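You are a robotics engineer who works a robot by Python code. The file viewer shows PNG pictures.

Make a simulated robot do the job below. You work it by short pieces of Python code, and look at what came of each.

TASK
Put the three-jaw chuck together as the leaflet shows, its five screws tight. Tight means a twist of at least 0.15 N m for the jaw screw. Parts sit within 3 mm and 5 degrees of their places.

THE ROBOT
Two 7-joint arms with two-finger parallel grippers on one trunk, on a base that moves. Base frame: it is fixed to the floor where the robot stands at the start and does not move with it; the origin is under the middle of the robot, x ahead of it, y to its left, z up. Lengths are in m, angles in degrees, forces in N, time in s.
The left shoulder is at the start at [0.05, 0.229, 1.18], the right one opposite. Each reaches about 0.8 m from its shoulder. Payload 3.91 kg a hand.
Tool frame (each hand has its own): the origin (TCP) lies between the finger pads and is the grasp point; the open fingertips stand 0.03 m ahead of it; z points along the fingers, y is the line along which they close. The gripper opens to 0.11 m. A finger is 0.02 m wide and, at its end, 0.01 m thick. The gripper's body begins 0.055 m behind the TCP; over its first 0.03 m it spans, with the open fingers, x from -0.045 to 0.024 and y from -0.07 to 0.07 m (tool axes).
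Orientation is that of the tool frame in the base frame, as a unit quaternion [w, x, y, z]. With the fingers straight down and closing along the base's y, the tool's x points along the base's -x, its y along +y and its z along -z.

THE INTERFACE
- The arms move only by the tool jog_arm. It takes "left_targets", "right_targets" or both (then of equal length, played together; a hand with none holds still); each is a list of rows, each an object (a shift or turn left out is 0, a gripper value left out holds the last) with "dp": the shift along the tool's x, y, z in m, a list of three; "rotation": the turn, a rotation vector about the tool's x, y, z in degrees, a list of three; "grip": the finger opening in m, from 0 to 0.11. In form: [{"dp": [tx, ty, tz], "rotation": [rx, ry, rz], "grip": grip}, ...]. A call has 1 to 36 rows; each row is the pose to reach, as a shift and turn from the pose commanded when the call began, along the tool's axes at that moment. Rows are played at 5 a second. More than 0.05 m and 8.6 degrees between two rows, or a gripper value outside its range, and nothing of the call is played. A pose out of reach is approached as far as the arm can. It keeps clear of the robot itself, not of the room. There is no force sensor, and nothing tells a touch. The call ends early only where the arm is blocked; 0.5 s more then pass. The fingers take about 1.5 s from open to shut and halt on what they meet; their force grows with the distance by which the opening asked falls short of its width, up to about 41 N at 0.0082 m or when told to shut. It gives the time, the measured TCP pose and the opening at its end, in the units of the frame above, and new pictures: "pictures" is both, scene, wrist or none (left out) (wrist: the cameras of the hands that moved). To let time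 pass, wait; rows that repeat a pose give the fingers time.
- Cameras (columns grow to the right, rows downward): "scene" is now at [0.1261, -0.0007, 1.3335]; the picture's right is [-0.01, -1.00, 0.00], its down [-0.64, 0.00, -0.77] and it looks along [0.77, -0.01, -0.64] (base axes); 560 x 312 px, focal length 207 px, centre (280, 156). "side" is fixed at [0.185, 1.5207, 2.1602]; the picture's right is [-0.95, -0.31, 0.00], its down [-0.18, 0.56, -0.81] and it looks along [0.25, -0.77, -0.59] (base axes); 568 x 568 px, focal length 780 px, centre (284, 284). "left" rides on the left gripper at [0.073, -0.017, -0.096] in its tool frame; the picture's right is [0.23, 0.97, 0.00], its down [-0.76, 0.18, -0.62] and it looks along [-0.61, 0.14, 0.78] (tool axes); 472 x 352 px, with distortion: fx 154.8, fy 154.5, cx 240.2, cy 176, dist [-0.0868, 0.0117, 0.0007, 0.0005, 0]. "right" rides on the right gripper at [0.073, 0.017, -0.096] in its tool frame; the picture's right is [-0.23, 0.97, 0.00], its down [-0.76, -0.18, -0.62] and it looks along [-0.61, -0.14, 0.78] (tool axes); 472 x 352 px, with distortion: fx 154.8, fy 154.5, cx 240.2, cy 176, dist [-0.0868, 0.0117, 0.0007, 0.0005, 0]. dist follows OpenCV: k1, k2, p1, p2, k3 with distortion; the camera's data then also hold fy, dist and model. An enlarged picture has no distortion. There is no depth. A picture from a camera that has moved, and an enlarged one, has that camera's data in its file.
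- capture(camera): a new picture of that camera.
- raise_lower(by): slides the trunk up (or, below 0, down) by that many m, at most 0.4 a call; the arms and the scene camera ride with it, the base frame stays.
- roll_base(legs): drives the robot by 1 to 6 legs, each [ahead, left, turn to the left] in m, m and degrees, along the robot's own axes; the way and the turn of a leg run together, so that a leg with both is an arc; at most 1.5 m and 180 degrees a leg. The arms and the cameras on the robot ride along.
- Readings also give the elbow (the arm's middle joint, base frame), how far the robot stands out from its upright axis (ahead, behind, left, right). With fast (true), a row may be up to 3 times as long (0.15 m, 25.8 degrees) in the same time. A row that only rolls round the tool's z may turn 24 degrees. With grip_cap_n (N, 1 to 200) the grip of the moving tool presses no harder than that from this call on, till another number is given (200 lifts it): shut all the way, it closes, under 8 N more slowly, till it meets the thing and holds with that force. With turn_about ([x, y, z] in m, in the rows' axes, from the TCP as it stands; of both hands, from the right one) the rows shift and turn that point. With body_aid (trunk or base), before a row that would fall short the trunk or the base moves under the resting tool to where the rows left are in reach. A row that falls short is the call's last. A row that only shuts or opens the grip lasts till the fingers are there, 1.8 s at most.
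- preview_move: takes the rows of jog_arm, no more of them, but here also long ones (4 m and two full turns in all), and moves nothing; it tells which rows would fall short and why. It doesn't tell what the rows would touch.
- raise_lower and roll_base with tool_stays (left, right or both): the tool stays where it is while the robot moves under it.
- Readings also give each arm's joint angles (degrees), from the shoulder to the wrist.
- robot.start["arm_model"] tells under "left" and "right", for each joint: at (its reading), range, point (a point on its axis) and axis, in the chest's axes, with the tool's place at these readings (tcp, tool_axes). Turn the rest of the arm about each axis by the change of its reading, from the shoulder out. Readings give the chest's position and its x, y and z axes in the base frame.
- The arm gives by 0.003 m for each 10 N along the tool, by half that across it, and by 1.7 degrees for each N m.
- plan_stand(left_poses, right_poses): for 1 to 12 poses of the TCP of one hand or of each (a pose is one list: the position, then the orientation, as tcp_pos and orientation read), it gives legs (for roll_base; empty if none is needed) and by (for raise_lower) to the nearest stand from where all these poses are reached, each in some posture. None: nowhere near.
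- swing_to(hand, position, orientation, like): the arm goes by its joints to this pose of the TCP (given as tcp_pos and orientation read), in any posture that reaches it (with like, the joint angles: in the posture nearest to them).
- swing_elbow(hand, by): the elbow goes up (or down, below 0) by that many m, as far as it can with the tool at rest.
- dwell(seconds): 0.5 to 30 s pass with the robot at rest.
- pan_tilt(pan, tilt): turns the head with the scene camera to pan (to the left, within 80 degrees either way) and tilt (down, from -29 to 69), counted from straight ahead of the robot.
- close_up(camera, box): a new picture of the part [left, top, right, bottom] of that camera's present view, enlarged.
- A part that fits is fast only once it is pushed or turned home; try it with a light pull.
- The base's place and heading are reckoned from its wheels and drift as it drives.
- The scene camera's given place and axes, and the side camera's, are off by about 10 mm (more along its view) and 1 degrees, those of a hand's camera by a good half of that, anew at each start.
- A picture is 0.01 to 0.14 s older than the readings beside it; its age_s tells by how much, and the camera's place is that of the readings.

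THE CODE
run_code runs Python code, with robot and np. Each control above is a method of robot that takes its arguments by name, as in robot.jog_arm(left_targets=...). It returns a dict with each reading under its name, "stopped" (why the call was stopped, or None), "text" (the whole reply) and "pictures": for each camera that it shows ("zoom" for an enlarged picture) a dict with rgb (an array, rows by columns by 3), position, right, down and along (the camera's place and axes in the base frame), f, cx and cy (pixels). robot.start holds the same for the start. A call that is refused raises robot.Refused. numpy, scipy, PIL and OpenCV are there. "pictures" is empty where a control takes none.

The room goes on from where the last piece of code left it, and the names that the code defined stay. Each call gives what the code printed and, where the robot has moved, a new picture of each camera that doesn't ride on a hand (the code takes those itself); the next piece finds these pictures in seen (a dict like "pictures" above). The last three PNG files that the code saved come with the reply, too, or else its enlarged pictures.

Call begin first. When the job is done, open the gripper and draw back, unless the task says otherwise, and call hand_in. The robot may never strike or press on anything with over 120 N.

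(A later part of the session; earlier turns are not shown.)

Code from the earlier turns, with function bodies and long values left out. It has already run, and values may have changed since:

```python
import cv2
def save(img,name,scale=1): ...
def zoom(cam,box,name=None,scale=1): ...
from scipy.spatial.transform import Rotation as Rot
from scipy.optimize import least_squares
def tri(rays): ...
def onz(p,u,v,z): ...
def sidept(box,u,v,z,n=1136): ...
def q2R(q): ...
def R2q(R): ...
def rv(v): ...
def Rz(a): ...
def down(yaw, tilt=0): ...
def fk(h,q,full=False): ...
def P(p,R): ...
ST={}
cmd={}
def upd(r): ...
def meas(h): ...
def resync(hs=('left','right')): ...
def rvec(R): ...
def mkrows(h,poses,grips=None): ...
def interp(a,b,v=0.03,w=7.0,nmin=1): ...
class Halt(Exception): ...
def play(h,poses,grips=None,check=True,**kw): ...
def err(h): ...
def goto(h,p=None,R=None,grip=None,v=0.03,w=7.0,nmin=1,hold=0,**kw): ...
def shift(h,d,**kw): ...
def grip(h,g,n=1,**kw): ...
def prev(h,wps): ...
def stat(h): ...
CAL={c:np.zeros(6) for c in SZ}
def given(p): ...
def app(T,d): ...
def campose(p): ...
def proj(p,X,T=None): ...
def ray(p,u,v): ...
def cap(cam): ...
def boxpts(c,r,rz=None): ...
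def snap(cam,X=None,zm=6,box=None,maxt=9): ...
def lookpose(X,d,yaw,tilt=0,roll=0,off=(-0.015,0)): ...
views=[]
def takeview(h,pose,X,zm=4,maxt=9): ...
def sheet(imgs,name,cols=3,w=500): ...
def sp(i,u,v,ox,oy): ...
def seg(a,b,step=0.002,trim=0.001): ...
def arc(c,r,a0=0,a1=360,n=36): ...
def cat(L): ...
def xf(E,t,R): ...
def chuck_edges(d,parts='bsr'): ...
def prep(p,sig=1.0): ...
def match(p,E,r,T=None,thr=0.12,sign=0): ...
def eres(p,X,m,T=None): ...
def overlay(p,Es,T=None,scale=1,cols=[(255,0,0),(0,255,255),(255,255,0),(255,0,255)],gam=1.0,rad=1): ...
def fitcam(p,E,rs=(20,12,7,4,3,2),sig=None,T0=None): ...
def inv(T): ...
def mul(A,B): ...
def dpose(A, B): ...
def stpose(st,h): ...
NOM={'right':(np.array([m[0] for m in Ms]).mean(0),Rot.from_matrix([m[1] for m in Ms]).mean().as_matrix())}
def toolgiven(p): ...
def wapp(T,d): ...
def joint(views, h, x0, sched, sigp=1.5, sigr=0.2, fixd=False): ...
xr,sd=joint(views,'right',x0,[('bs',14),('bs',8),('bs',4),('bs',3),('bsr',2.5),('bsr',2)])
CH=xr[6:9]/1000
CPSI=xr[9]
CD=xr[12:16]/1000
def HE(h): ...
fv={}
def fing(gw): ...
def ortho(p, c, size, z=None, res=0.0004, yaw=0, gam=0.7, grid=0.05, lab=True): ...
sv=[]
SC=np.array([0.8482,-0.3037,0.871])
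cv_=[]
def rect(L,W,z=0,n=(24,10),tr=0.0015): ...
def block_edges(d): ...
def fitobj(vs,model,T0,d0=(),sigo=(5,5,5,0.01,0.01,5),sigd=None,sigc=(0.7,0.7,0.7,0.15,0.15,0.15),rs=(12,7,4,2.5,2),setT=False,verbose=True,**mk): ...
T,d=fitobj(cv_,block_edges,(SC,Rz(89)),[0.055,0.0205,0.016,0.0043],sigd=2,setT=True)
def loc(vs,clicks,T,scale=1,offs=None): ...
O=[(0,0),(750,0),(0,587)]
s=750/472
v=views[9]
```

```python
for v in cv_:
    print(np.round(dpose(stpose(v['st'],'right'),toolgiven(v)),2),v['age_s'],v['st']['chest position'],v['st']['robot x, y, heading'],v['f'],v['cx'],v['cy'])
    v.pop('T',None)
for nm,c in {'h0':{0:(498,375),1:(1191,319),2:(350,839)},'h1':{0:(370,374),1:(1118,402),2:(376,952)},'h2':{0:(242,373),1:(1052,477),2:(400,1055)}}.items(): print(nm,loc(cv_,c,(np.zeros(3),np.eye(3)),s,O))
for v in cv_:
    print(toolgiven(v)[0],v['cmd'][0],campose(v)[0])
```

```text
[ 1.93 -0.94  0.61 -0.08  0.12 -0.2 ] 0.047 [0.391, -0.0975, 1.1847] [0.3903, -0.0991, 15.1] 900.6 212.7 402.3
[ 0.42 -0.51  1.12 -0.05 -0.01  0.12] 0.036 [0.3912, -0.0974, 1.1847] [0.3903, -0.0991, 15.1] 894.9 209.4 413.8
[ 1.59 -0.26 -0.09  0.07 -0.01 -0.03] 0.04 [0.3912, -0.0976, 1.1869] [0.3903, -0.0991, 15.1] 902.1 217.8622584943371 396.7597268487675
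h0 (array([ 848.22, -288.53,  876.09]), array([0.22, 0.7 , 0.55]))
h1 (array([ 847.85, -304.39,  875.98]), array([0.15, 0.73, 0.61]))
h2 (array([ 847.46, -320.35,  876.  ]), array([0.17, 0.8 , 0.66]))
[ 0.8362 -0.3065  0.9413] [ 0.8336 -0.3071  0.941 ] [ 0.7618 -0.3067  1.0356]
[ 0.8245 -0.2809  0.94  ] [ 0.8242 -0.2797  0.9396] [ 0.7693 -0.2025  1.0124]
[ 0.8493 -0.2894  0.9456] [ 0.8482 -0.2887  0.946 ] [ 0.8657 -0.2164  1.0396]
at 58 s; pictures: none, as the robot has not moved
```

```python
def gmaps(p,sig=2.0):
    k='_G%.1f'%sig
    if k not in p:
        prep(p);im=cv2.GaussianBlur(np.sqrt(p['rgb'].astype(np.float32)+8),(0,0),sig)
        v=cv2.erode(p['_v'],np.ones((9,9),np.uint8))[...,None]
        p[k]=(cv2.Sobel(im,cv2.CV_32F,1,0)*v/8,cv2.Sobel(im,cv2.CV_32F,0,1)*v/8)
    return p[k]
def escore(p,E,offs,sig=2.0):
    gx,gy=gmaps(p,sig);uv=proj(p,E[0]);tt=proj(p,E[0]+1e-4*E[1])-uv;tt/=np.linalg.norm(tt,axis=1)[:,None]+1e-12
    U=proj(p,(E[0][None]+offs[:,None]).reshape(-1,3)).reshape(len(offs),-1,2).astype(np.float32)-0.5
    a=cv2.remap(gx,U[...,0],U[...,1],cv2.INTER_LINEAR);b=cv2.remap(gy,U[...,0],U[...,1],cv2.INTER_LINEAR)
    gn=np.linalg.norm(-a*tt[None,:,1,None]+b*tt[None,:,0,None],axis=2);gt=np.linalg.norm(a*tt[None,:,0,None]+b*tt[None,:,1,None],axis=2)
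    return np.sqrt(np.clip(gn-gt,0,1.0)).mean(1)
def coarse(vs,E,T0,rng=0.008,step=0.0005,yaws=(0,),zs=(0,),sig=2.0):
    g=np.arange(-rng,rng+1e-9,step);best=(-1,)
    for dz in zs:
        offs=np.array([[a,b,dz] for a in g for b in g])
        for y in yaws:
            Ew=xf(E,T0[0],Rz(y)@T0[1]);sc=sum(escore(v,Ew,offs,sig) for v in vs)/len(vs);k=sc.argmax()
            if sc[k]>best[0]: best=(sc[k],offs[k],y)
    print('  coarse',round(float(best[0]),2),np.round(best[1]*1000,1),best[2])
    return T0[0]+best[1],Rz(best[2])@T0[1]
T=coarse(cv_,block_edges([0.055,0.02,0.016,0.0043]),(SC,Rz(89)),zs=np.arange(0,0.008,0.001))
T,d=fitobj(cv_,block_edges,T,[0.055,0.020,0.016,0.0043],sigd=2,setT=True,rs=(6,4,2.5,2));print(T[0],rvec(T[1]),d*1000)
SD=d;TC=T
for nm,c in {'bottom corner':{0:(573,177),1:(1118,75),2:(216,694)},'flange top':{0:(584,209),1:(1124,134),2:(216,741)},'bot2':{1:(1321,178),2:(441,644)},'tongue low':{0:(587,266),1:(1171,164),2:(251,735)},'neck':{0:(585,256),1:(1169,147),2:(251,724)},'top':{0:(597,302),1:(1181,217),2:(247,768)}}.items(): print(nm,loc(cv_,c,T,s,O))
# slot mouth from view 9 : intersect with the rim cylinder
v=views[9];TCH=(CH,Rz(CPSI))
def cyl(p,u,v_,Rr):
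    o,d=ray(p,u,v_);o=o-CH;a=d[:2]@d[:2];b=o[:2]@d[:2];c=o[:2]@o[:2]-Rr**2;t=(-b-np.sqrt(b*b-a*c))/a;return o+t*d
def plane(p,u,v_,o0,n):
    o,d=ray(p,u,v_);return o+d*((o0-o)@n)/(d@n)
Rs=Rz(CPSI+180+240)
for Rr in [0.0884,0.0888,0.0892]:
  print(Rr,[np.round(cyl(v,(u+500)/1.6,w_/1.6,Rr)@Rs*1000,1) for u,w_ in [(370,221),(354,187),(316,173),(298,130),(488,292),(473,258)]])
```

```text
coarse 0.64 [-0.5 -1.   5. ] 0
  fit n [116, 116, 116] / 116 med px [0.13, 0.17, 0.18] d [ 0.12  0.46  0.3   0.    0.   -0.56]
[ 0.8478 -0.3042  0.8763] [ 0.      0.     88.4438] [54.3155 20.2318 15.8361  4.2177]
bottom corner (array([ 26.86,  15.59, -25.72]), array([0.16, 0.86, 0.87]))
flange top (array([ 26.1 ,  15.6 , -13.66]), array([0.85, 0.45, 0.64]))
bot2 (array([ 28.68, -14.61, -23.36]), array([0.15, 0.15]))
tongue low (array([ 27.11,  10.12, -10.05]), array([0.26, 0.11, 0.17]))
neck (array([ 27.31,  10.17, -13.13]), array([0.17, 0.09, 0.12]))
top (array([27.03, 10.02,  0.  ]), array([0.24, 0.13, 0.15]))
0.0884 [array([87.8,  9.9, -4.7]), array([ 87.8,  10.2, -13.3]), array([ 87. ,  15.9, -13.4]), array([ 86.9,  16.1, -25.2]), array([ 87.6, -12. ,  -5.3]), array([ 87.5, -12.9, -15.1])]
0.0888 [array([88.2, 10.5, -3.5]), array([ 88.1,  10.8, -12. ]), array([ 87.3,  16.5, -12.2]), array([ 87.2,  16.6, -24. ]), array([ 88.2, -10.6,  -3.2]), array([ 88.1, -11.4, -12.8])]
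0.0892 [array([88.5, 11.1, -2.3]), array([ 88.5,  11.4, -10.8]), array([ 87.6,  17. , -11.1]), array([ 87.5,  17.1, -22.7]), array([88.7, -9.3, -1.2]), array([ 88.6, -10. , -10.6])]
at 58 s; pictures: none, as the robot has not moved
```

```python
fclicks={'right':[(fv[0.11],1.3,[(-1,1,277,328),(-1,-1,346,449),(1,1,1222,122),(1,-1,1219,272)]),(fv[0.02],2,[(-1,1,349,231),(-1,-1,418,433),(1,1,637,169)])]}
def fres(h,cal,dl):
    T=app(NOM[h],cal);o=[]
    for p,sc,L in fclicks[h]:
        for sy,sx,u,v in L:
            o.append(proj(p,np.array([sx*(0.01-0.0001),sy*(p['gw']/2+dl/1000),0.03-0.0001]),T)[0]-np.array([u,v])/sc)
    return np.concatenate(o)
def joint(views,h,x0,sched,sigp=0.8,sigr=0.15,fixd=False):
    N=len(views);x=x0.copy();TG=[toolgiven(v) for v in views]
    def cams(x): return [app(mul(wapp(TG[i],x[17+6*i:23+6*i]),NOM[h]),x[:6]) for i in range(N)]
    def E(x,parts): return xf(chuck_edges(x[12:16]/1000,parts),x[6:9]/1000,rv([x[10],x[11],0])@Rz(x[9]))
    for parts,r in sched:
        Ts=cams(x);ms=[match(v,E(x,parts),r,T) for v,T in zip(views,Ts)]
        def f(x):
            X=E(x,parts)[0];e=np.concatenate([eres(v,X,m,T) for v,m,T in zip(views,ms,cams(x))])
            s=max(0.3,r/5);e=np.sign(e)*np.sqrt(np.log1p((e/s)**2))*0.7
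            return np.r_[e,x[:3]/1.0,x[3:6]/8,x[10:12]/0.1,(x[12:16]-x0[12:16])/(1e-3 if fixd else 3),(x[17:].reshape(-1,6)/([sigp]*3+[sigr]*3)).ravel(),fres(h,x[:6],x[16])/1.5 if h in fclicks else [],(x[16]-0.8)/0.5]
        s=least_squares(f,x,max_nfev=12,x_scale='jac');x=s.x
    X=E(x,parts)[0];print('med px',[round(float(np.median(abs(eres(v,X,m,T)))),2) for v,m,T in zip(views,ms,cams(x))])
    sd=np.sqrt(np.diag(np.linalg.inv(s.jac.T@s.jac)))
    for v,T in zip(views,cams(x)): v['T']=T
    return x,sd
xr2,sd=joint(views,'right',np.r_[xr[:16],0.8,xr[16:]],[('bsr',2.5),('bsr',2)])
print(xr2[:17]);print(sd[:17]);print(np.round(fres('right',xr2[:6],xr2[16]),1));print(xr2[17:].reshape(-1,6).std(0))
```

```text
med px [0.17, 0.12, 0.09, 0.14, 0.13, 0.09, 0.09, 0.06, 0.08, 0.07, 0.09, 0.08, 0.05, 0.1]
[ -0.5095  -0.46     0.404   -0.5281  -1.6656   1.662  739.9205  -5.6928 901.9389  -9.7289   0.0183  -0.0439  21.2385  34.1543  10.6695  85.8882   1.0454]
[0.0484 0.0868 0.0815 0.2303 0.168  0.4747 0.2351 0.233  0.4788 0.1131 0.0448 0.0442 0.0665 0.1066 0.0336 0.2669 0.1477]
[ 0.5 -0.8  1.2  0.7  0.1 -1.5  0.2  2.8 -0.7 -1.1 -0.6  1.5 -0.6 -1.7]
[0.6493 0.5302 0.6901 0.0795 0.0989 0.0739]
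at 58 s; pictures: none, as the robot has not moved
```

```python
CAL['right']=xr2[:6].copy();CH=xr2[6:9]/1000;CPSI=xr2[9];CD=xr2[12:16]/1000
def corners(x,y,z): return np.array([[a,b,c] for a in x for b in y for c in z],float)
def maskhull(p,X,T,grow=2):
    prep(p);uv=proj(p,X,T);hull=cv2.convexHull(np.round(uv).astype(np.int32))
    cv2.fillConvexPoly(p['_v'],hull,0);cv2.polylines(p['_v'],[hull],True,0,2*grow+1)
def maskfingers(p,h,gw):
    for s in(-1,1):
        maskhull(p,corners([-.0103,.0103],[s*(gw/2-.0003),s*(gw/2+.0115)],[-0.002,.0303]),HE(h))
        maskhull(p,corners([-.0103,.0103],[s*(gw/2-.0003),s*(gw/2+.018)],[-.056,0.002]),HE(h))
    maskhull(p,corners([-.03,.025],[-.07,.07],[-.07,-.054]),HE(h))
def blend(A,B,w=0.5): return wapp(A,dpose(A,B)*w)
def see(h,X,zm=6,maxt=9,wc=0.4):
    p=snap(h,X,zm,maxt=maxt);Tt=blend(blend(toolgiven(p),meas(h),0.5),cmd[h],wc)
    p['tool']=Tt;p['T']=mul(Tt,HE(h));p['gw']=ST[h+'_grip_width'];p['h']=h;maskfingers(p,h,p['gw']);return p
def intool(p):
    q=dict(p);q['T']=HE(p['h']);return q
def yawof(R): return float(np.degrees(np.arctan2(R[1,0],R[0,0])))
def tyaw(R): return float(np.degrees(np.arctan2(-R[1,0],-R[0,0])))
def wrap(a): return (a+180)%360-180
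def pose_str(T): return 'p=%s yaw=%.2f tilt=%s'%(np.round(T[0]*1000,2),yawof(T[1]),np.round(np.degrees(T[1][:2,2]),2))
def locate(p,model,d,T0,rng=0.006,yaws=(-3,-1.5,0,1.5,3),sz=0.3,**kw):
    T=coarse([p],model(d),T0,rng=rng,yaws=yaws)
    return fitobj([p],model,T,d,sigo=(3,3,sz,0.01,0.01,3 if len(yaws)>1 else 0.01),sigc=[0.01]*6,rs=(5,3,2),**kw)[0]
def show(p,Es,name='a.png',w=700,gam=0.6):
    save(overlay(p,Es,scale=w/p['rgb'].shape[1],gam=gam),name)
def turnto(h,p,yaw,tilt=0,**kw):
    # go to p with the tool down at an absolute (unwrapped) yaw, tracked in YAW
    y0=YAW[h]+wrap(tyaw(cmd[h][1])-YAW[h]);p0=cmd[h][0];p=np.array(p,float);R0=cmd[h][1]
    d0=rvec(down(y0).T@R0);d1=rvec(down(yaw).T@down(yaw,tilt))
    v=kw.pop('v',0.03);w=kw.pop('w',7.5);g=kw.pop('grip',None);hold=kw.pop('hold',1)
    n=int(max(1,np.ceil(np.linalg.norm(p-p0)/v),np.ceil(np.hypot(yaw-y0,np.linalg.norm(d1-d0))/w)))
    ps=[(p0+(p-p0)*k/n,down(y0+(yaw-y0)*k/n)@rv(d0+(d1-d0)*k/n)) for k in range(1,n+1)];ps+=[ps[-1]]*hold
    r=play(h,ps,[g]*len(ps),**kw);YAW[h]=yaw;return r
YAW={'right':-90,'left':15}
ZS=0.876;ZT=0.852
def slide_hover(T,yaw):
    a=np.array([np.cos(np.radians(yaw+180)),np.sin(np.radians(yaw+180)),0])
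    turnto('right',T[0]+a*0.017+[0,0,0.045],yaw,grip=0.046)
    p=see('right',boxpts(T[0],0.034,0.004));T=locate(p,block_edges,SD,T);print(pose_str(T));show(p,[xf(block_edges(SD),*T)],w=500)
    yaw=yaw+((yawof(T[1])-yaw+90)%180-90);a=np.array([np.cos(np.radians(yaw+180)),np.sin(np.radians(yaw+180)),0])
    turnto('right',T[0]+a*0.017+[0,0,0.045],yaw)
    turnto('right',np.r_[(T[0]+a*0.017)[:2],ZS+0.03-0.011],yaw,v=0.01)
    p=see('right',boxpts(T[0],0.034,0.004));T=locate(p,block_edges,SD,T,rng=0.003,yaws=(-.5,0,.5),sz=0.7);print(pose_str(T));print('in tool',pose_str(mul(inv(p['tool']),T)))
    show(p,[xf(block_edges(SD),*T)],'b.png',w=500);stat('right')
    return T,p
T,p=slide_hover(TC,-91.6)
```

```text
coarse 0.07 [ 5.5 -4.   0. ] -3
  fit n [0] / 116 med px [None] d [0. 0. 0. 0. 0. 0.]
p=[ 853.32 -308.24  876.3 ] yaw=85.44 tilt=[0. 0.]
  coarse 0.06 [-3. -3.  0.] 0
  fit n [0] / 116 med px [None] d [0. 0. 0. 0. 0. 0.]
p=[ 850.32 -311.24  876.3 ] yaw=85.44 tilt=[0. 0.]
in tool p=[-19.44  -2.29  18.74] yaw=0.04 tilt=[-0.05 -0.07]
right p [ 0.8538 -0.292   0.8946] err [-0.87 -0.71 -0.4 ] [-0.08  0.08  0.1 ] g 0.0458 q [64.3, 67.6, -78.8, 113.1, -103.8, 82.3, -24.7] el [0.6957, -0.5411, 1.1327] t 60.8
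at 61 s; pictures: scene, side, a.png, b.png
```

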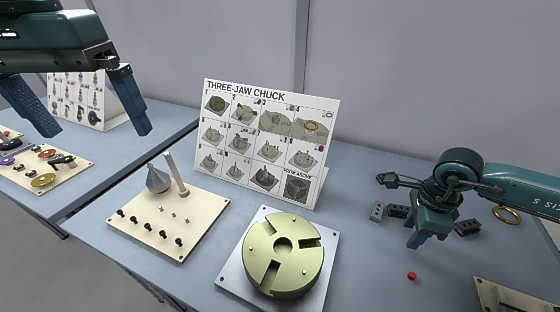

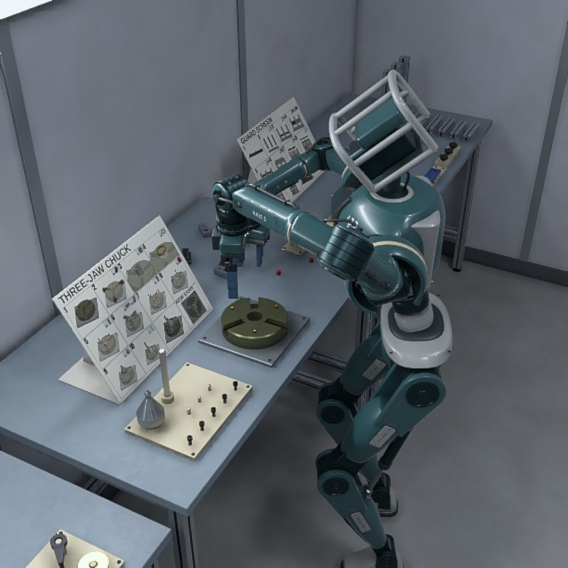

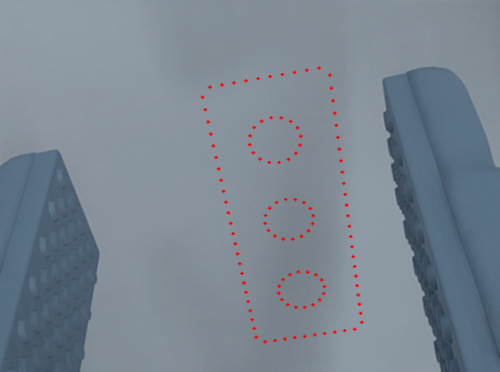

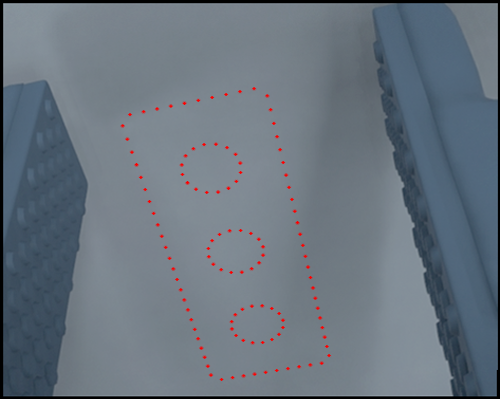

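```python
zoom('scene',[350,165,480,290],'a.png',2);zoom('side',[190,210,300,310],'b.png',1.5);save(cap('right')['rgb'],'c.png',2)
```

```text
at 61 s; pictures: a.png, b.png, c.png
```

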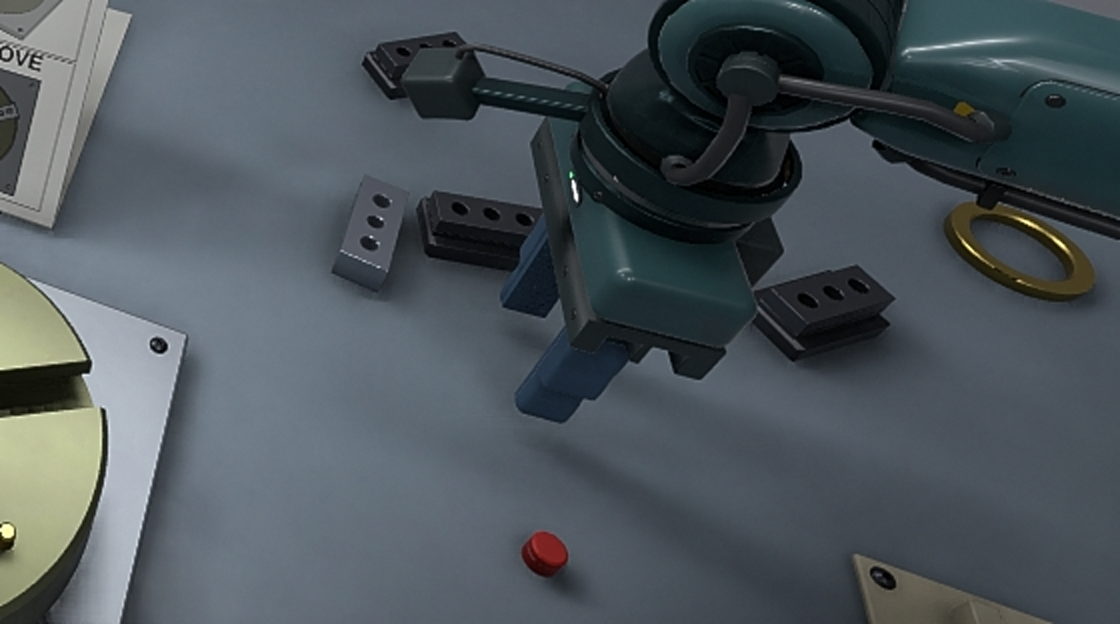

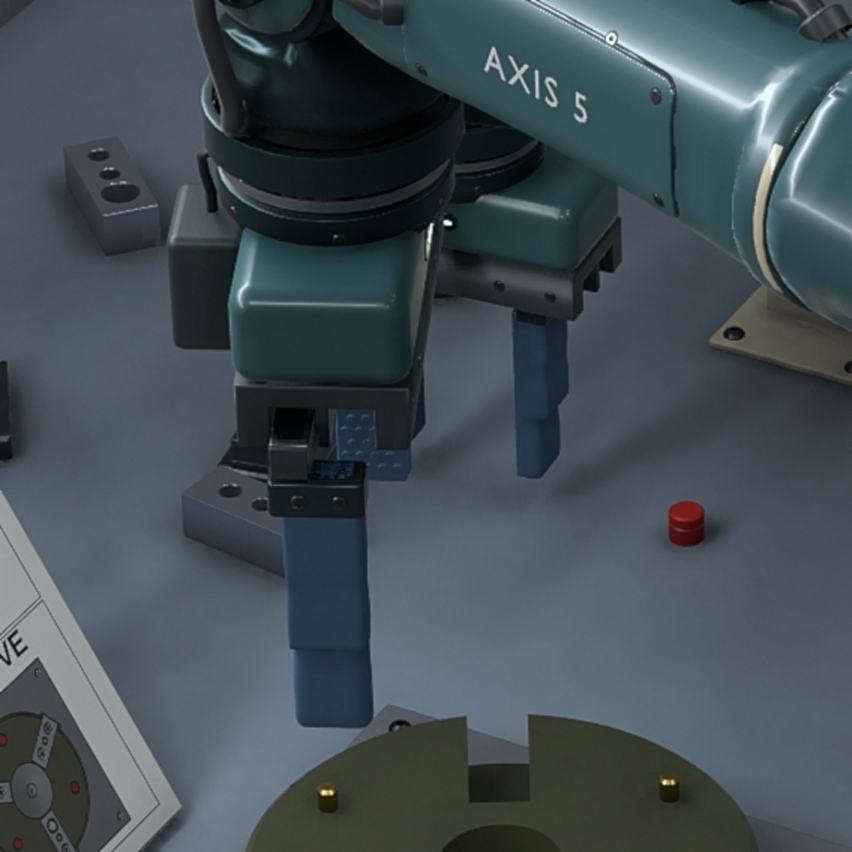

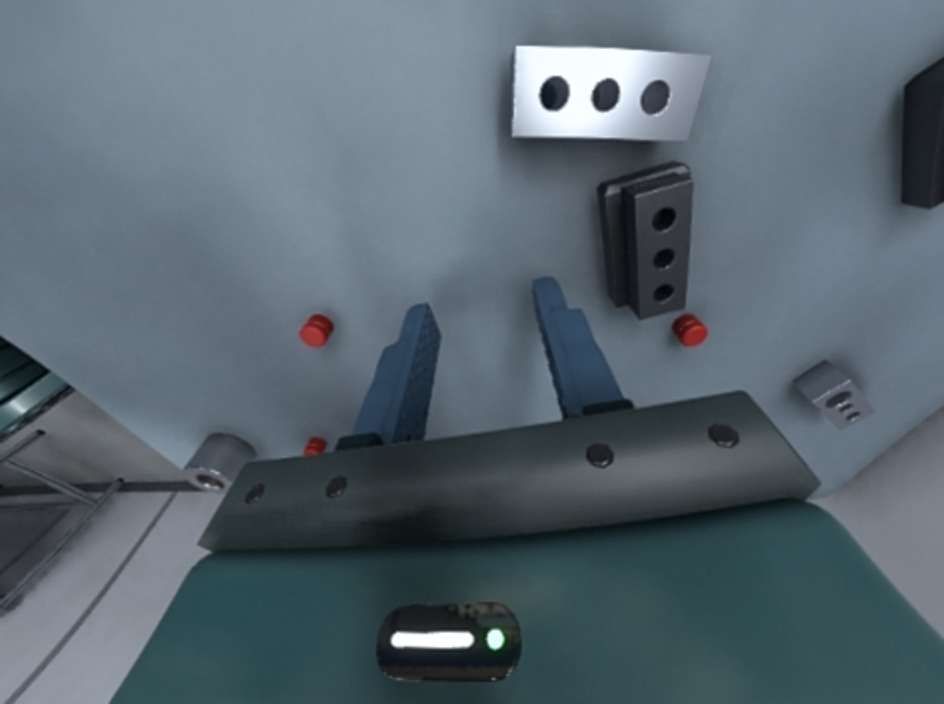

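```python
def quality(p,E,r=2):
    m=match(p,E,r);e=eres(p,E[0],m);uv=(proj(p,E[0])-.5).astype(np.float32)
    vis=(cv2.remap(cv2.erode(p['_v'],np.ones((7,7),np.uint8)),uv[:,:1],uv[:,1:],cv2.INTER_NEAREST,borderValue=0)>0).sum()
    return (abs(e)<1.0).sum()/max(vis,1),vis
def locate(p,model,d,T0,rng=0.006,yaws=(-3,-1.5,0,1.5,3),sz=0.3,qmin=0.5,**kw):
    T=coarse([p],model(d),T0,rng=rng,yaws=yaws)
    T=fitobj([p],model,T,d,sigo=(3,3,sz,0.01,0.01,3 if len(yaws)>1 else 0.01),sigc=[0.01]*6,rs=(5,3,2),**kw)[0]
    q,vis=quality(p,xf(model(d),*T));print('  quality %.2f of %d'%(q,vis))
    if q<qmin or vis<12:
        show(p,[xf(model(d),*T)],'fail.png');raise Halt('bad fit')
    return T
def rawray(p,u,v):
    K=np.array([[p['f'],0,p['cx']],[0,p['fy'],p['cy']],[0,0,1.]])
    x,y=cv2.undistortPointsIter(np.array([[[u,v]]],float),K,np.array(p['dist'],float),None,None,(cv2.TERM_CRITERIA_COUNT,50,0))[0,0]
    t,R=campose(p);d=R@np.array([x,y,1]);return t,d/np.linalg.norm(d)
def rawz(p,u,v,z):
    o,d=rawray(p,u,v);return o+d*(z-o[2])/d[2]
w=cap('right');h0,h1,h2=[rawz(w,u/2,v/2,ZS) for u,v in[(665,219),(664,258),(663,292)]];print(h0,h1,h2)
T=(h1,Rz(np.degrees(np.arctan2((h0-h2)[1],(h0-h2)[0]))));print(pose_str(T))
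shift('right',[0,0,0.05])
turnto('right',[h1[0],h1[1]+0.017,0.945],yawof(T[1])-180)
T,p=slide_hover(T,yawof(T[1])-180)
```

```text
[ 0.9298 -0.2703  0.876 ] [ 0.9297 -0.2858  0.876 ] [ 0.9297 -0.3014  0.876 ]
p=[ 929.7 -285.8  876. ] yaw=89.95 tilt=[0. 0.]
  coarse 0.66 [2. 1. 0.] 0
  fit n [116] / 116 med px [0.36] d [-0.03  0.09  0.26  0.    0.    0.85]
  quality 0.96 of 116
p=[ 931.67 -284.7   876.26] yaw=90.80 tilt=[0. 0.]
  coarse 0.67 [-0.5  0.5  0. ] 0
  fit n [116] / 116 med px [0.44] d [ 0.03 -0.23  0.01  0.    0.   -0.1 ]
  quality 0.91 of 116
p=[ 931.2  -284.43  876.27] yaw=90.69 tilt=[0. 0.]
in tool p=[-17.05  -1.29  19.21] yaw=0.12 tilt=[ 0.03 -0.  ]
right p [ 0.9333 -0.2677  0.8964] err [1.87 0.   1.4 ] [0.08 0.08 0.01] g 0.0458 q [68.7, 55.8, -78.9, 94.1, -102.3, 84.2, -37.7] el [0.7381, -0.494, 1.1181] t 64.7
at 65 s; pictures: scene, side, a.png, b.png
```

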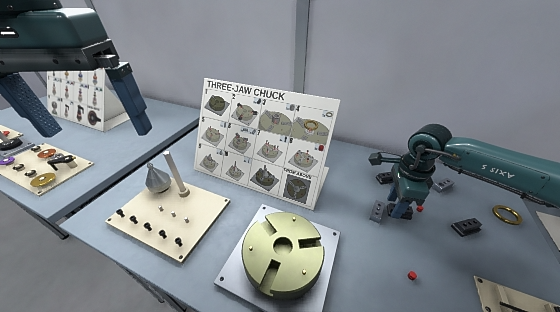

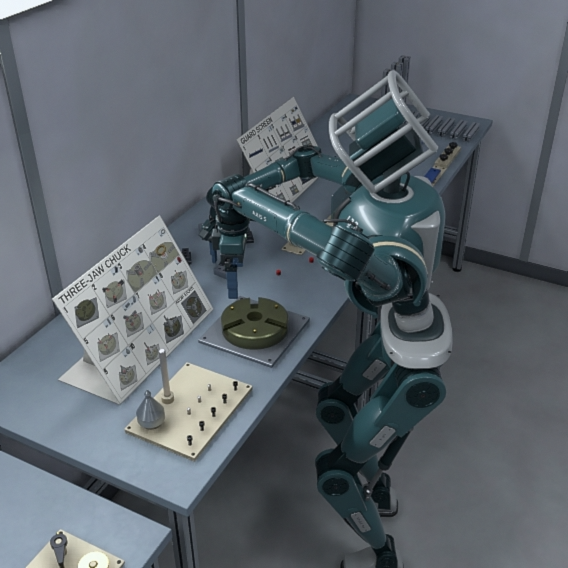

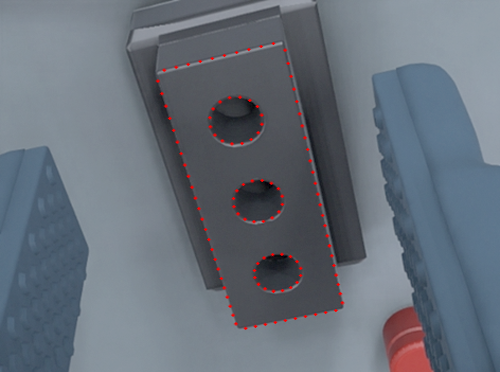

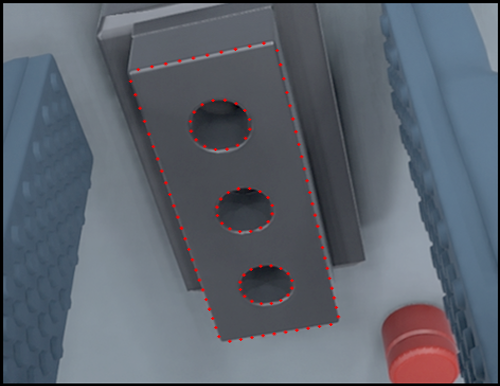

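```python
def tshift(h,d,**kw): return goto(h,cmd[h][0]+cmd[h][1]@np.array(d,float),**kw)
def inhand(h,model,d,T0,rad=0.034,sigo=(1,0.5,0.5,0.5,1,0.7),rng=0.002,p=None,rs=(4,3,2),name='a.png'):
    if p is None: p=see(h,boxpts(mul(meas(h),T0)[0],rad,0.004))
    q=intool(p);T=coarse([q],model(d),T0,rng=rng) if rng else T0
    T=fitobj([q],model,T,d,sigo=sigo,sigc=[0.01]*6,rs=rs)[0];ql=quality(q,xf(model(d),*T))
    print('  inhand',np.round(T[0]*1000,2),'rot',np.round(rvec(T[1]@T0[1].T),2),'q %.2f %d'%ql)
    if name: show(q,[xf(model(d),*T)],name,w=500)
    return T
G0=mul(inv(p['tool']),T)
tshift('right',[0,G0[0][1],0])
print(grip('right',0.0,2))
G0=(np.array([G0[0][0],0,G0[0][2]]),rv([180,0,0]))
G1=inhand('right',block_edges,SD,G0)
shift('right',[0,0,0.015],v=0.008);shift('right',[0,0,0.07]);stat('right')
G2=inhand('right',block_edges,SD,G0,name='b.png')
def slotdir(k):
    a=np.radians(CPSI+180+120*k);return np.array([np.cos(a),np.sin(a),0])
for k,yaw in[(0,CPSI),(1,CPSI+120-180),(2,CPSI-120)]:
    pt=CH+slotdir(k)*0.136+[0,0,0.02]
    print(k,prev('right',[(pt+[0,0,0.06],down(yaw)),(pt,down(yaw)),(pt-0.06*slotdir(k),down(yaw))]))
```

```text
0.0201
  coarse 0.38 [0. 0. 0.] 0
  fit n [73] / 116 med px [0.3] d [ 0.45  0.25 -0.45 -0.28  0.48 -0.27]
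  inhand [-16.6    0.25  18.75] rot [-0.28  0.48 -0.27] q 0.90 73
right p [ 0.9294 -0.2676  0.9797] err [-0.74  0.12 -0.3 ] [0.08 0.08 0.01] g 0.0201 q [76.3, 57.6, -74.4, 97.9, -96.6, 94.8, -36.5] el [0.7382, -0.4974, 1.1475] t 68.6
  coarse 0.41 [0.5 0.5 0. ] 0
  fit n [73] / 116 med px [0.37] d [-0.14 -0.2  -0.3  -0.27  0.4  -0.37]
  inhand [-16.69   0.3   18.9 ] rot [-0.27  0.4  -0.37] q 0.88 72
0 every row is in reach
1 every row is in reach
2 every row is in reach
at 69 s; pictures: scene, side, a.png, b.png
```

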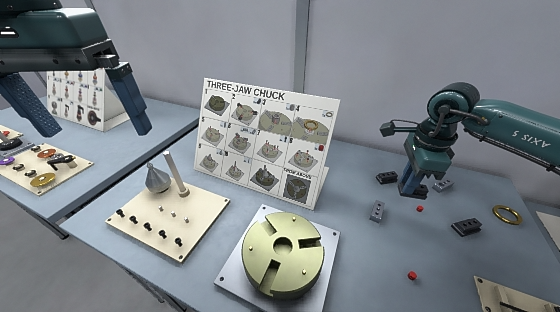

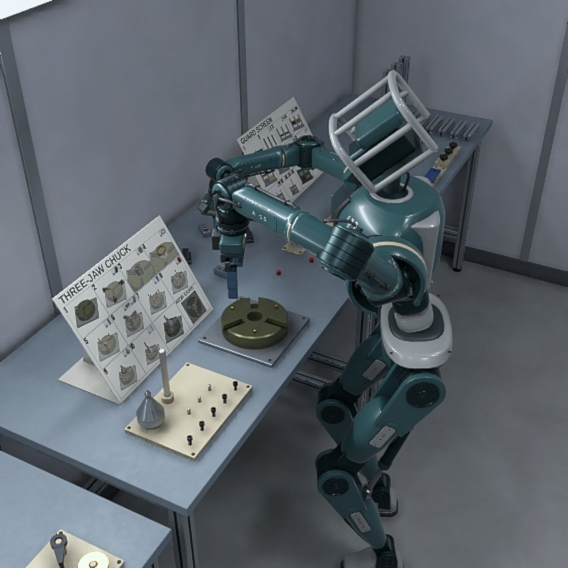

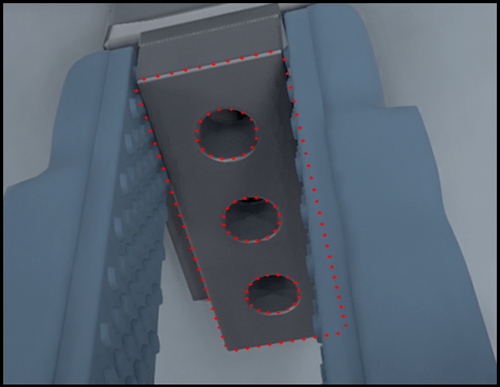

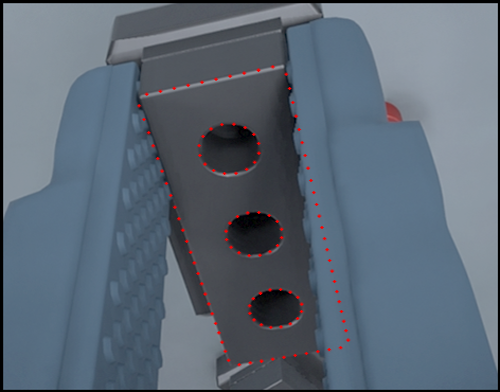

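```python
def chuckW(parts='bsr'): return xf(chuck_edges(CD,parts),CH,Rz(CPSI))
def calfixed(cam,zm):
    p=snap(cam,boxpts(CH,0.125,0.01),zm,maxt=4)
    T=coarse([p],chuck_edges(CD),(CH,Rz(CPSI)),rng=0.06 if cam=='side' else 0.025,step=0.002 if cam=='side' else 0.001,yaws=(-1,0,1),sig=2.0)
    c=campose(p);a=T[0]-c[0];b=CH-c[0];ax=np.cross(a,b)/np.linalg.norm(a)/np.linalg.norm(b)
    T0=(c[0],Rot.from_rotvec(ax).as_matrix()@c[1])
    T,d,n,e=fitcam(p,chuckW(),rs=(8,5,3,2,2),sig=[1,1,1,10,10,20],T0=T0);print(cam,d,n,e)
    g=given(p);D=mul(inv(g),T);CAL[cam]=np.r_[rvec(D[1]),D[0]*1000];print(CAL[cam]);return p
p=calfixed('scene',5);show(p,[chuckW()],w=500)
sc=cap('scene')
for nm,uv in {'leafBR':(314,208),'leafBL':(196,163),'rodbase':(182,192),'cone':(158,186),'pin1':(161,211),'scr1':(122,218),'scr5':(180,246)}.items():
    o,d=ray(sc,*uv);print(nm,o+d*((ZT if 'leaf' in nm else ZT+0.011)-o[2])/d[2])
sd_=cap('side')
print(tri([ray(sc,340,99),ray(sd_,160,216)]),tri([ray(sc,205,78),ray(sd_,53,298)]),tri([ray(sc,314,208),ray(sd_,213,309)]),tri([ray(sc,167,152),ray(sd_,162,350)]))
```

```text
coarse 0.84 [-12.  -8.   0.] 1
scene [-0.7764  1.1549  0.8126 -5.8699 -1.8204 12.3564] 297 0.10033208047971781
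[ 0.6281  0.6364  1.0239 -5.9719 -2.144  12.2552]
leafBR [ 0.8929 -0.0597  0.852 ]
leafBL [0.9888 0.3695 0.852 ]
rodbase [0.8504 0.3286 0.863 ]
cone [0.8545 0.415  0.863 ]
pin1 [0.7771 0.3441 0.863 ]
scr1 [0.7337 0.4299 0.863 ]
scr5 [0.7024 0.234  0.863 ]
(array([ 1.0535, -0.08  ,  1.0979]), [0.010205756241635658, 0.010205756241635729]) (array([1.1171, 0.3425, 1.1057]), [0.004660820877285787, 0.004660820877285461]) (array([ 0.9091, -0.0594,  0.8255]), [0.003342919395959615, 0.003342919395959427]) (array([0.8614, 0.331 , 1.0049]), [0.00037029012271356024, 0.00037029012271390084])
at 69 s; pictures: a.png
```

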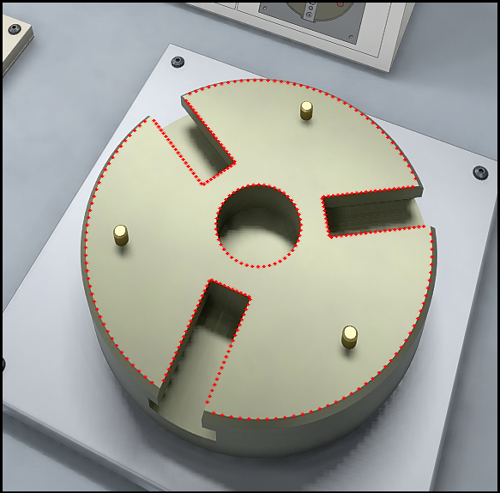

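```python
FLIP=rv([180,0,0])
EXTRA=[]   # hulls (world points) to mask
def chuckfix(h,hulls=(),E=None,X=None,zm=4.5,maxt=6,name=None,rs=(6,4,2.5,2),also=[]):
    p=see(h,boxpts(CH,0.09,0.002) if X is None else X,zm,maxt)
    for H_ in hulls: maskhull(p,H_,HE(h),3)
    for H_ in EXTRA: maskhull(p,H_,p['T'],4)
    E=chuckW() if E is None else E
    T0=p['T'];T,d,n,e=fitcam(p,E,rs=rs,sig=[.15,.15,.15,1,1,1],T0=T0);p['T']=T;p['tool']=mul(T,inv(HE(h)))
    q=quality(p,E);print('  fix n=%d med=%.2f q=%.2f'%(n,e,q[0]),'vs cmd',np.round(dpose(cmd[h],p['tool']),2))
    if name or q[0]<0.5: show(p,[E]+also,name or 'fail.png',w=600)
    if q[0]<0.5: raise Halt('bad fix')
    return p
def servo(h,Ttool,hulls=(),n=3,tol=0.2,tolr=0.25,rot=True,name='a.png',axes=(1,1,1),**kw):
    for i in range(n+1):
        p=chuckfix(h,hulls,name=name,**kw);e=dpose(p['tool'],Ttool);e[:3]*=axes;print('  servo err',np.round(e,2))
        if (abs(e[:3]).max()<tol and (abs(e[3:]).max()<tolr or not rot)) or i==n: break
        if not rot or abs(e[3:]).max()<tolr*0.6: e[3:]=0
        goto(h,*wapp(cmd[h],e),hold=1)
    return p,e
def slidepose(k,r,dz=0): return CH+slotdir(k)*r+[0,0,dz],Rz(CPSI+180+120*k)
GS=(np.array([-0.0168,0.0001,0.019]),FLIP)
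def hullS(G): return [corners([-.028,.028],[-.0105,.0105],[-.014,0])@G[1].T+G[0],corners([-.028,.028],[-.016,.016],[-.025,-.013])@G[1].T+G[0]]
turnto('right',[0.82,-0.2,0.99],-110)
turnto('right',[0.76,0.0,0.99],CPSI-120)
Td=mul(slidepose(2,0.0888+0.0272+0.004,0.0007),inv(GS));print(Td[0],tyaw(Td[1]))
goto('right',Td[0]+[0,0,0.068],Td[1]);goto('right',Td[0],Td[1],v=0.015,hold=1);stat('right')
p,e=servo('right',Td,hullS(GS))
```

```text
[0.8273 0.0996 0.9216] -129.72885653716787
right p [0.8275 0.0981 0.9216] err [ 0.22 -1.48 -0.04] [-0.1  -0.05  0.14] g 0.0201 q [76.6, -1.4, -84.8, 69.1, -104.4, 90.4, 34.7] el [0.7851, -0.1984, 1.1131] t 74.8
  fix n=6 med=0.01 q=1.20 vs cmd [ 0.74 -0.75 -0.85 -0.05 -0.02  0.1 ]
  servo err [-0.74  0.75  0.85  0.05  0.02 -0.1 ]
  fix n=8 med=0.03 q=1.14 vs cmd [ 0.28 -0.12  0.02 -0.07  0.    0.2 ]
  servo err [ 0.46 -0.63 -0.87  0.07 -0.   -0.2 ]
  fix n=7 med=0.01 q=1.00 vs cmd [-0.06 -0.31  0.22 -0.07 -0.04 -0.03]
  servo err [ 0.33  0.19 -0.2   0.    0.04  0.23]
  fix n=5 med=0.01 q=1.00 vs cmd [ 0.8  -0.17 -0.67 -0.05 -0.05 -0.18]
  servo err [-0.85 -0.14  0.89 -0.02  0.01  0.15]
at 76 s; pictures: scene, side, a.png
```

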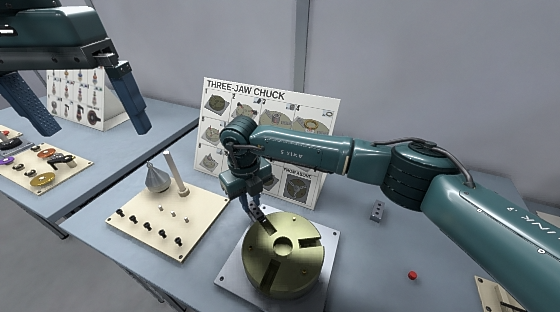

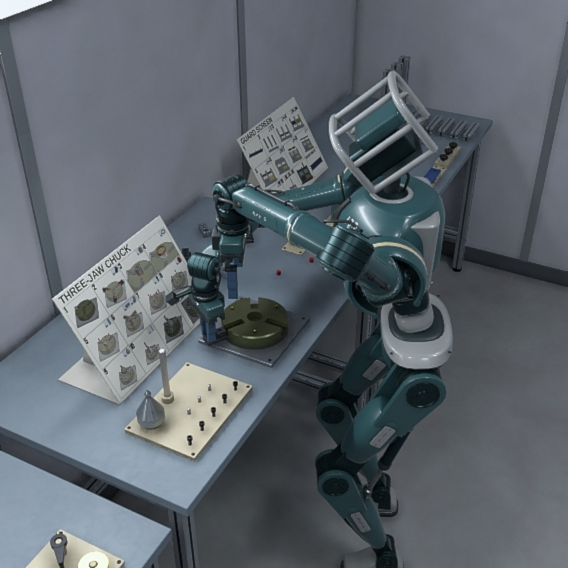

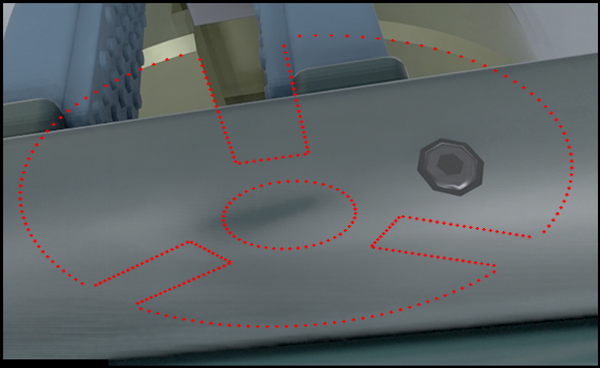

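```python
def slide_full():
    L=[block_edges(SD)]
    return cat(L)
Ts=mul(meas('right'),GS)
ps=snap('scene',boxpts(CH+slotdir(2)*0.03,0.11,0.01),6,maxt=4)
T,d,n,e=fitcam(ps,chuckW(),rs=(5,3,2,2),sig=[.3,.3,.3,3,3,3]);ps['T']=T;print(d,n,e)
show(ps,[chuckW(),xf(block_edges(SD),*Ts)],'a.png',1100)
pd=calfixed('side',6);show(pd,[chuckW(),xf(block_edges(SD),*Ts)],'b.png',1100)
pw=see('right',boxpts(Ts[0]+slotdir(2)*0.01,0.07,0.02),5);show(pw,[chuckW(),xf(block_edges(SD),*Ts)],'c.png',900)
```

```text
[-0.0617 -0.0482  0.0084  0.3674 -0.4689 -0.0092] 312 0.09991767063097286
  coarse 0.51 [10. 34.  0.] 0
side [  0.1995  -0.5812   0.3193  21.8554   6.4757 -12.9612] 293 0.09411364777644318
[  0.7061  -0.0006   0.3108  21.7234   6.5888 -13.125 ]
at 76 s; pictures: a.png, b.png, c.png
```

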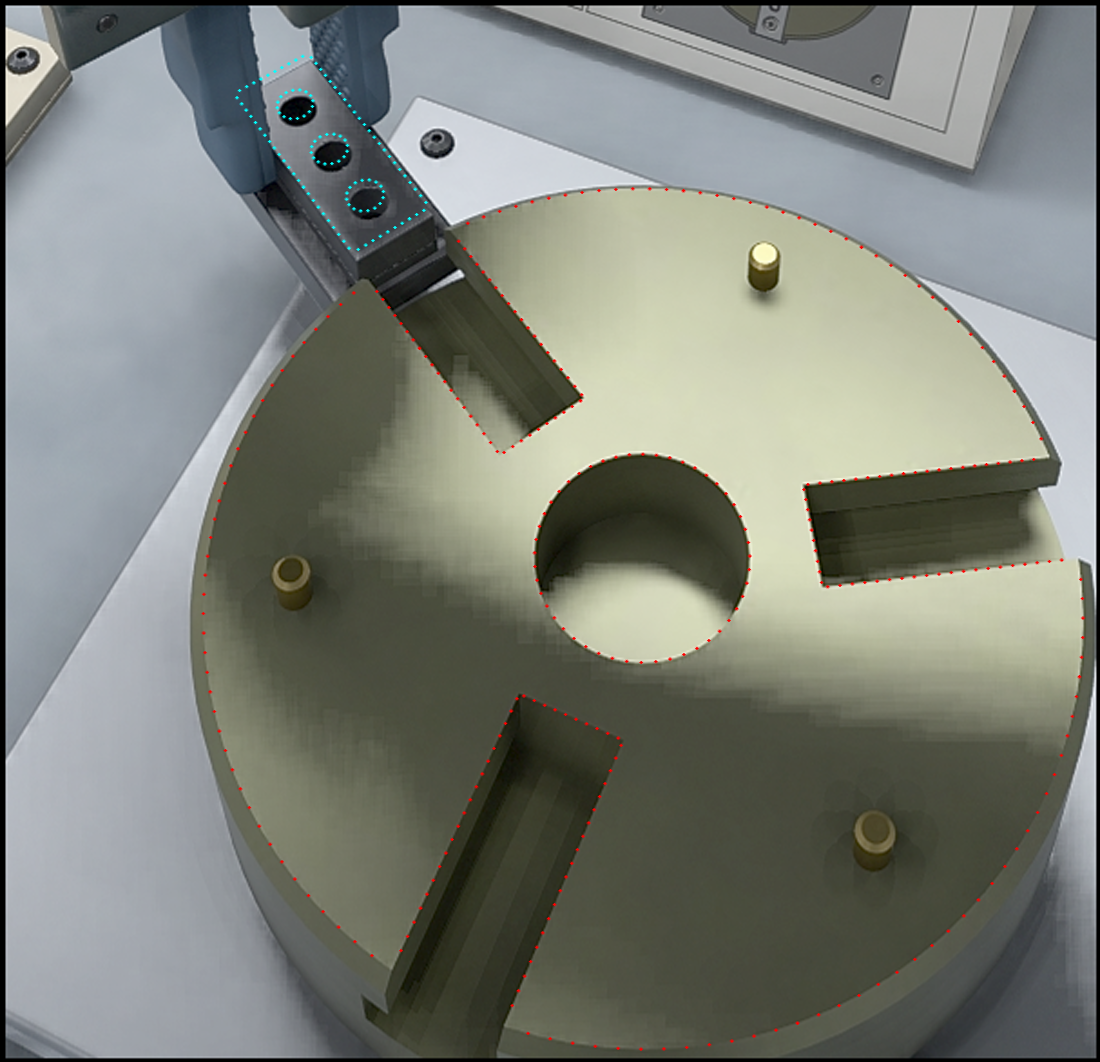

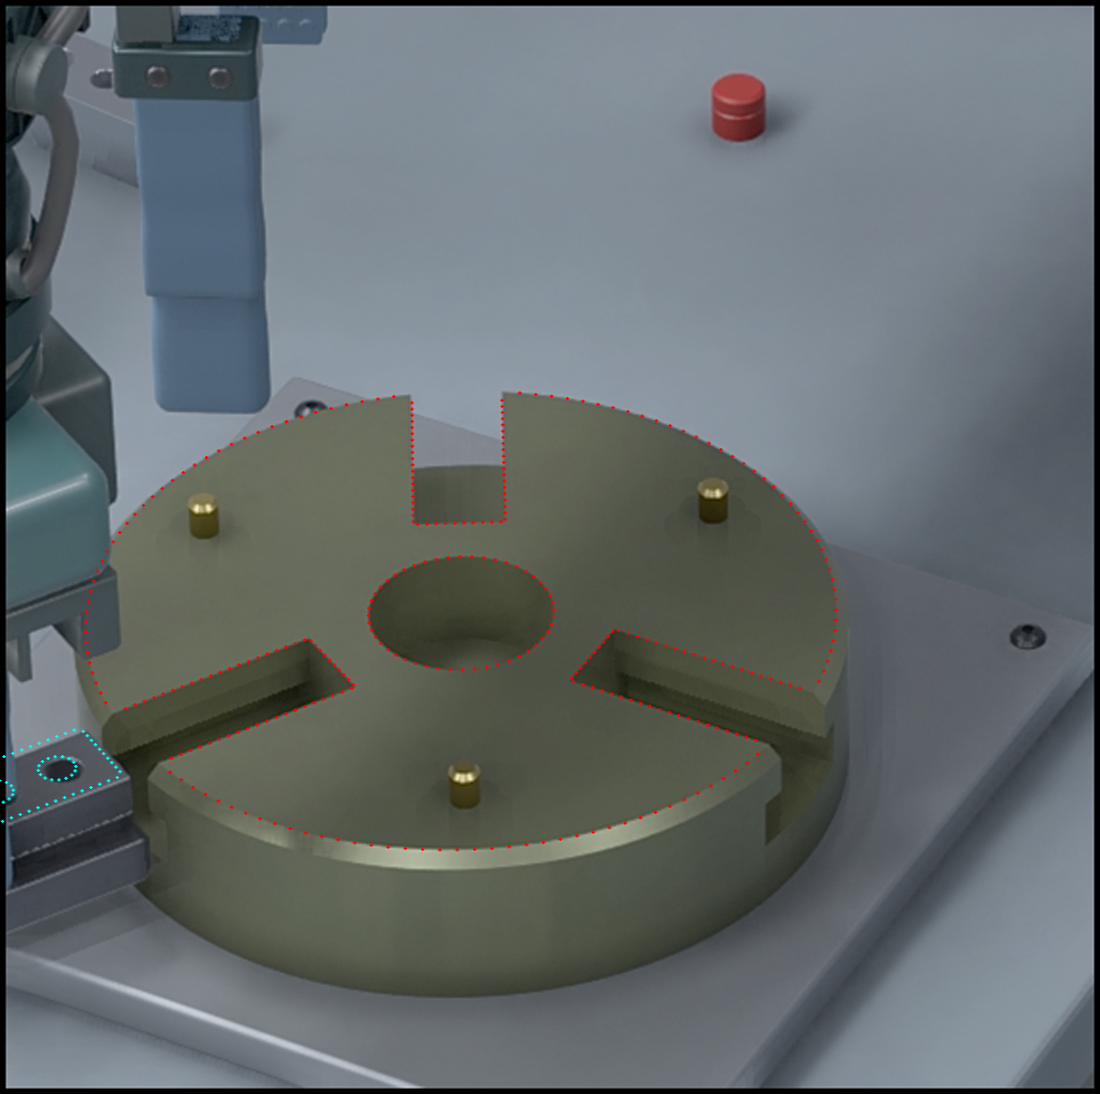

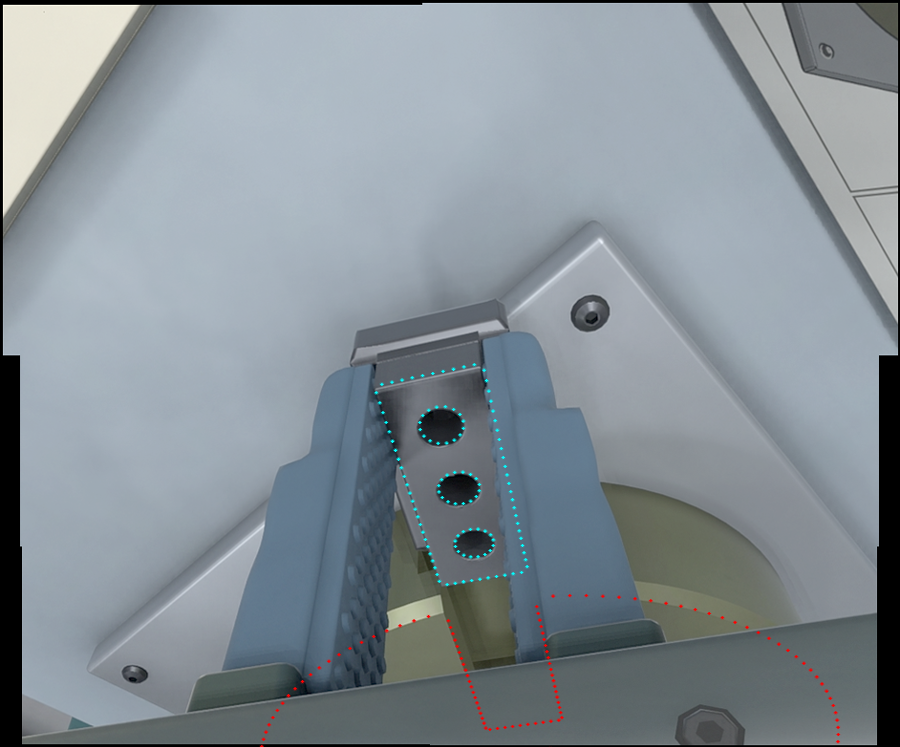

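```python
def gboxes(h,Tt=None,gw=None):
    Tt=meas(h) if Tt is None else Tt;gw=ST[h+'_grip_width'] if gw is None else gw;B=[]
    for s in(-1,1):
        B.append((Tt,*np.sort([[-.0107,s*(gw/2+.0002),0],[.0107,s*(gw/2+.012),.0305]],0)))
        B.append((Tt,*np.sort([[-.0107,s*(gw/2+.0002),-.06],[.0107,s*(gw/2+.018),.002]],0)))
    B.append((Tt,np.array([-.035,-.072,-.125]),np.array([.026,.072,-.054])))
    B.append((Tt,np.array([-.045,-.045,-.24]),np.array([.045,.045,-.12])))
    return B
def visible(o,X,boxes):
    ok=np.ones(len(X),bool)
    for (t,R),lo,hi in boxes:
        a=(o-t)@R;b=(X-t)@R;d=b-a+1e-12
        t1=(lo-a)/d;t2=(hi-a)/d;tn=np.minimum(t1,t2).max(1);tf=np.maximum(t1,t2).min(1)
        ok&=~((tn<tf)&(tn<1)&(tf>0))
    return ok
_match0=match
def match(p,E,r,T=None,**k):
    i,uv,n=_match0(p,E,r,T,**k)
    if p.get('occ') and len(i):
        ok=visible((campose(p) if T is None else T)[0],E[0][i],p['occ']);i,uv,n=i[ok],uv[ok],n[ok]
    return i,uv,n
def quality(p,E,r=2):
    m=match(p,E,r);e=eres(p,E[0],m);uv=(proj(p,E[0])-.5).astype(np.float32)
    vis=cv2.remap(cv2.erode(p['_v'],np.ones((5,5),np.uint8)),uv[:,:1],uv[:,1:],cv2.INTER_NEAREST,borderValue=0)[:,0]>0
    if p.get('occ'): vis&=visible(campose(p)[0],E[0],p['occ'])
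    return (abs(e)<1.0).sum()/max(vis.sum(),1),int(vis.sum())
REF=lambda: chuckW()
def extview(cam,c,rad=0.045,occ=None,zm=6):
    X=np.vstack([boxpts(c,rad,0.015)]+([boxpts(CH,0.075,0.001)] if cam=='scene' else []))
    p=snap(cam,X,zm,maxt=6);p['occ']=gboxes('right')+gboxes('left')+(occ or [])
    if cam=='scene':
        T,d,n,e=fitcam(p,REF(),rs=(7,4,2.5,2),sig=[.1,.1,.1,1.5,1.5,1.5]);p['T']=T
        if n<40 or e>0.4: print('  scene ref weak',n,e,d)
    return p
def crop(p,c,rad,Es,w=450,gam=0.6):
    uv=proj(p,boxpts(c,rad,rad*0.3));x0,y0=np.maximum(uv.min(0),0).astype(int);x1,y1=uv.max(0).astype(int)
    q=dict(p);q['rgb']=p['rgb'][y0:y1,x0:x1];q['cx']=p['cx']-x0;q['cy']=p['cy']-y0
    return overlay(q,Es,scale=w/q['rgb'].shape[1],gam=gam)
def stereo(model,d,T0,cams=('scene','side'),sigo=(1.5,1.5,1.5,.3,.3,.5),rad=0.04,rs=(6,4,2.5,2),name='a.png',extra=[],w=450,also=None):
    vs=[extview(c,T0[0],rad) for c in cams]+list(extra)
    T=fitobj(vs,model,T0,d,sigo=sigo,sigc=[0.01]*6,rs=rs)[0];E=xf(model(d),*T)
    print('  q',[('%.2f/%d'%quality(v,E)) for v in vs])
    if name: sheet([crop(v,T[0],rad,[REF() if also is None else also,E],w) for v in vs],name,len(vs),w)
    return T,vs
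def rel(T,T0): 
    D=mul(inv(T0),T);return np.round(np.r_[D[0]*1000,rvec(D[1])],2)
T,vs=stereo(block_edges,SD,mul(meas('right'),GS));print(rel(T,slidepose(2,0)))
```

```text
fit n [102, 56] / 116 med px [0.19, 0.49] d [-1.   -1.05 -1.29  0.49 -0.26  0.39]
  q ['0.98/104', '0.74/57']
[119.38  -0.46  -1.73   0.11  -0.55   0.07]
at 76 s; pictures: a.png
```

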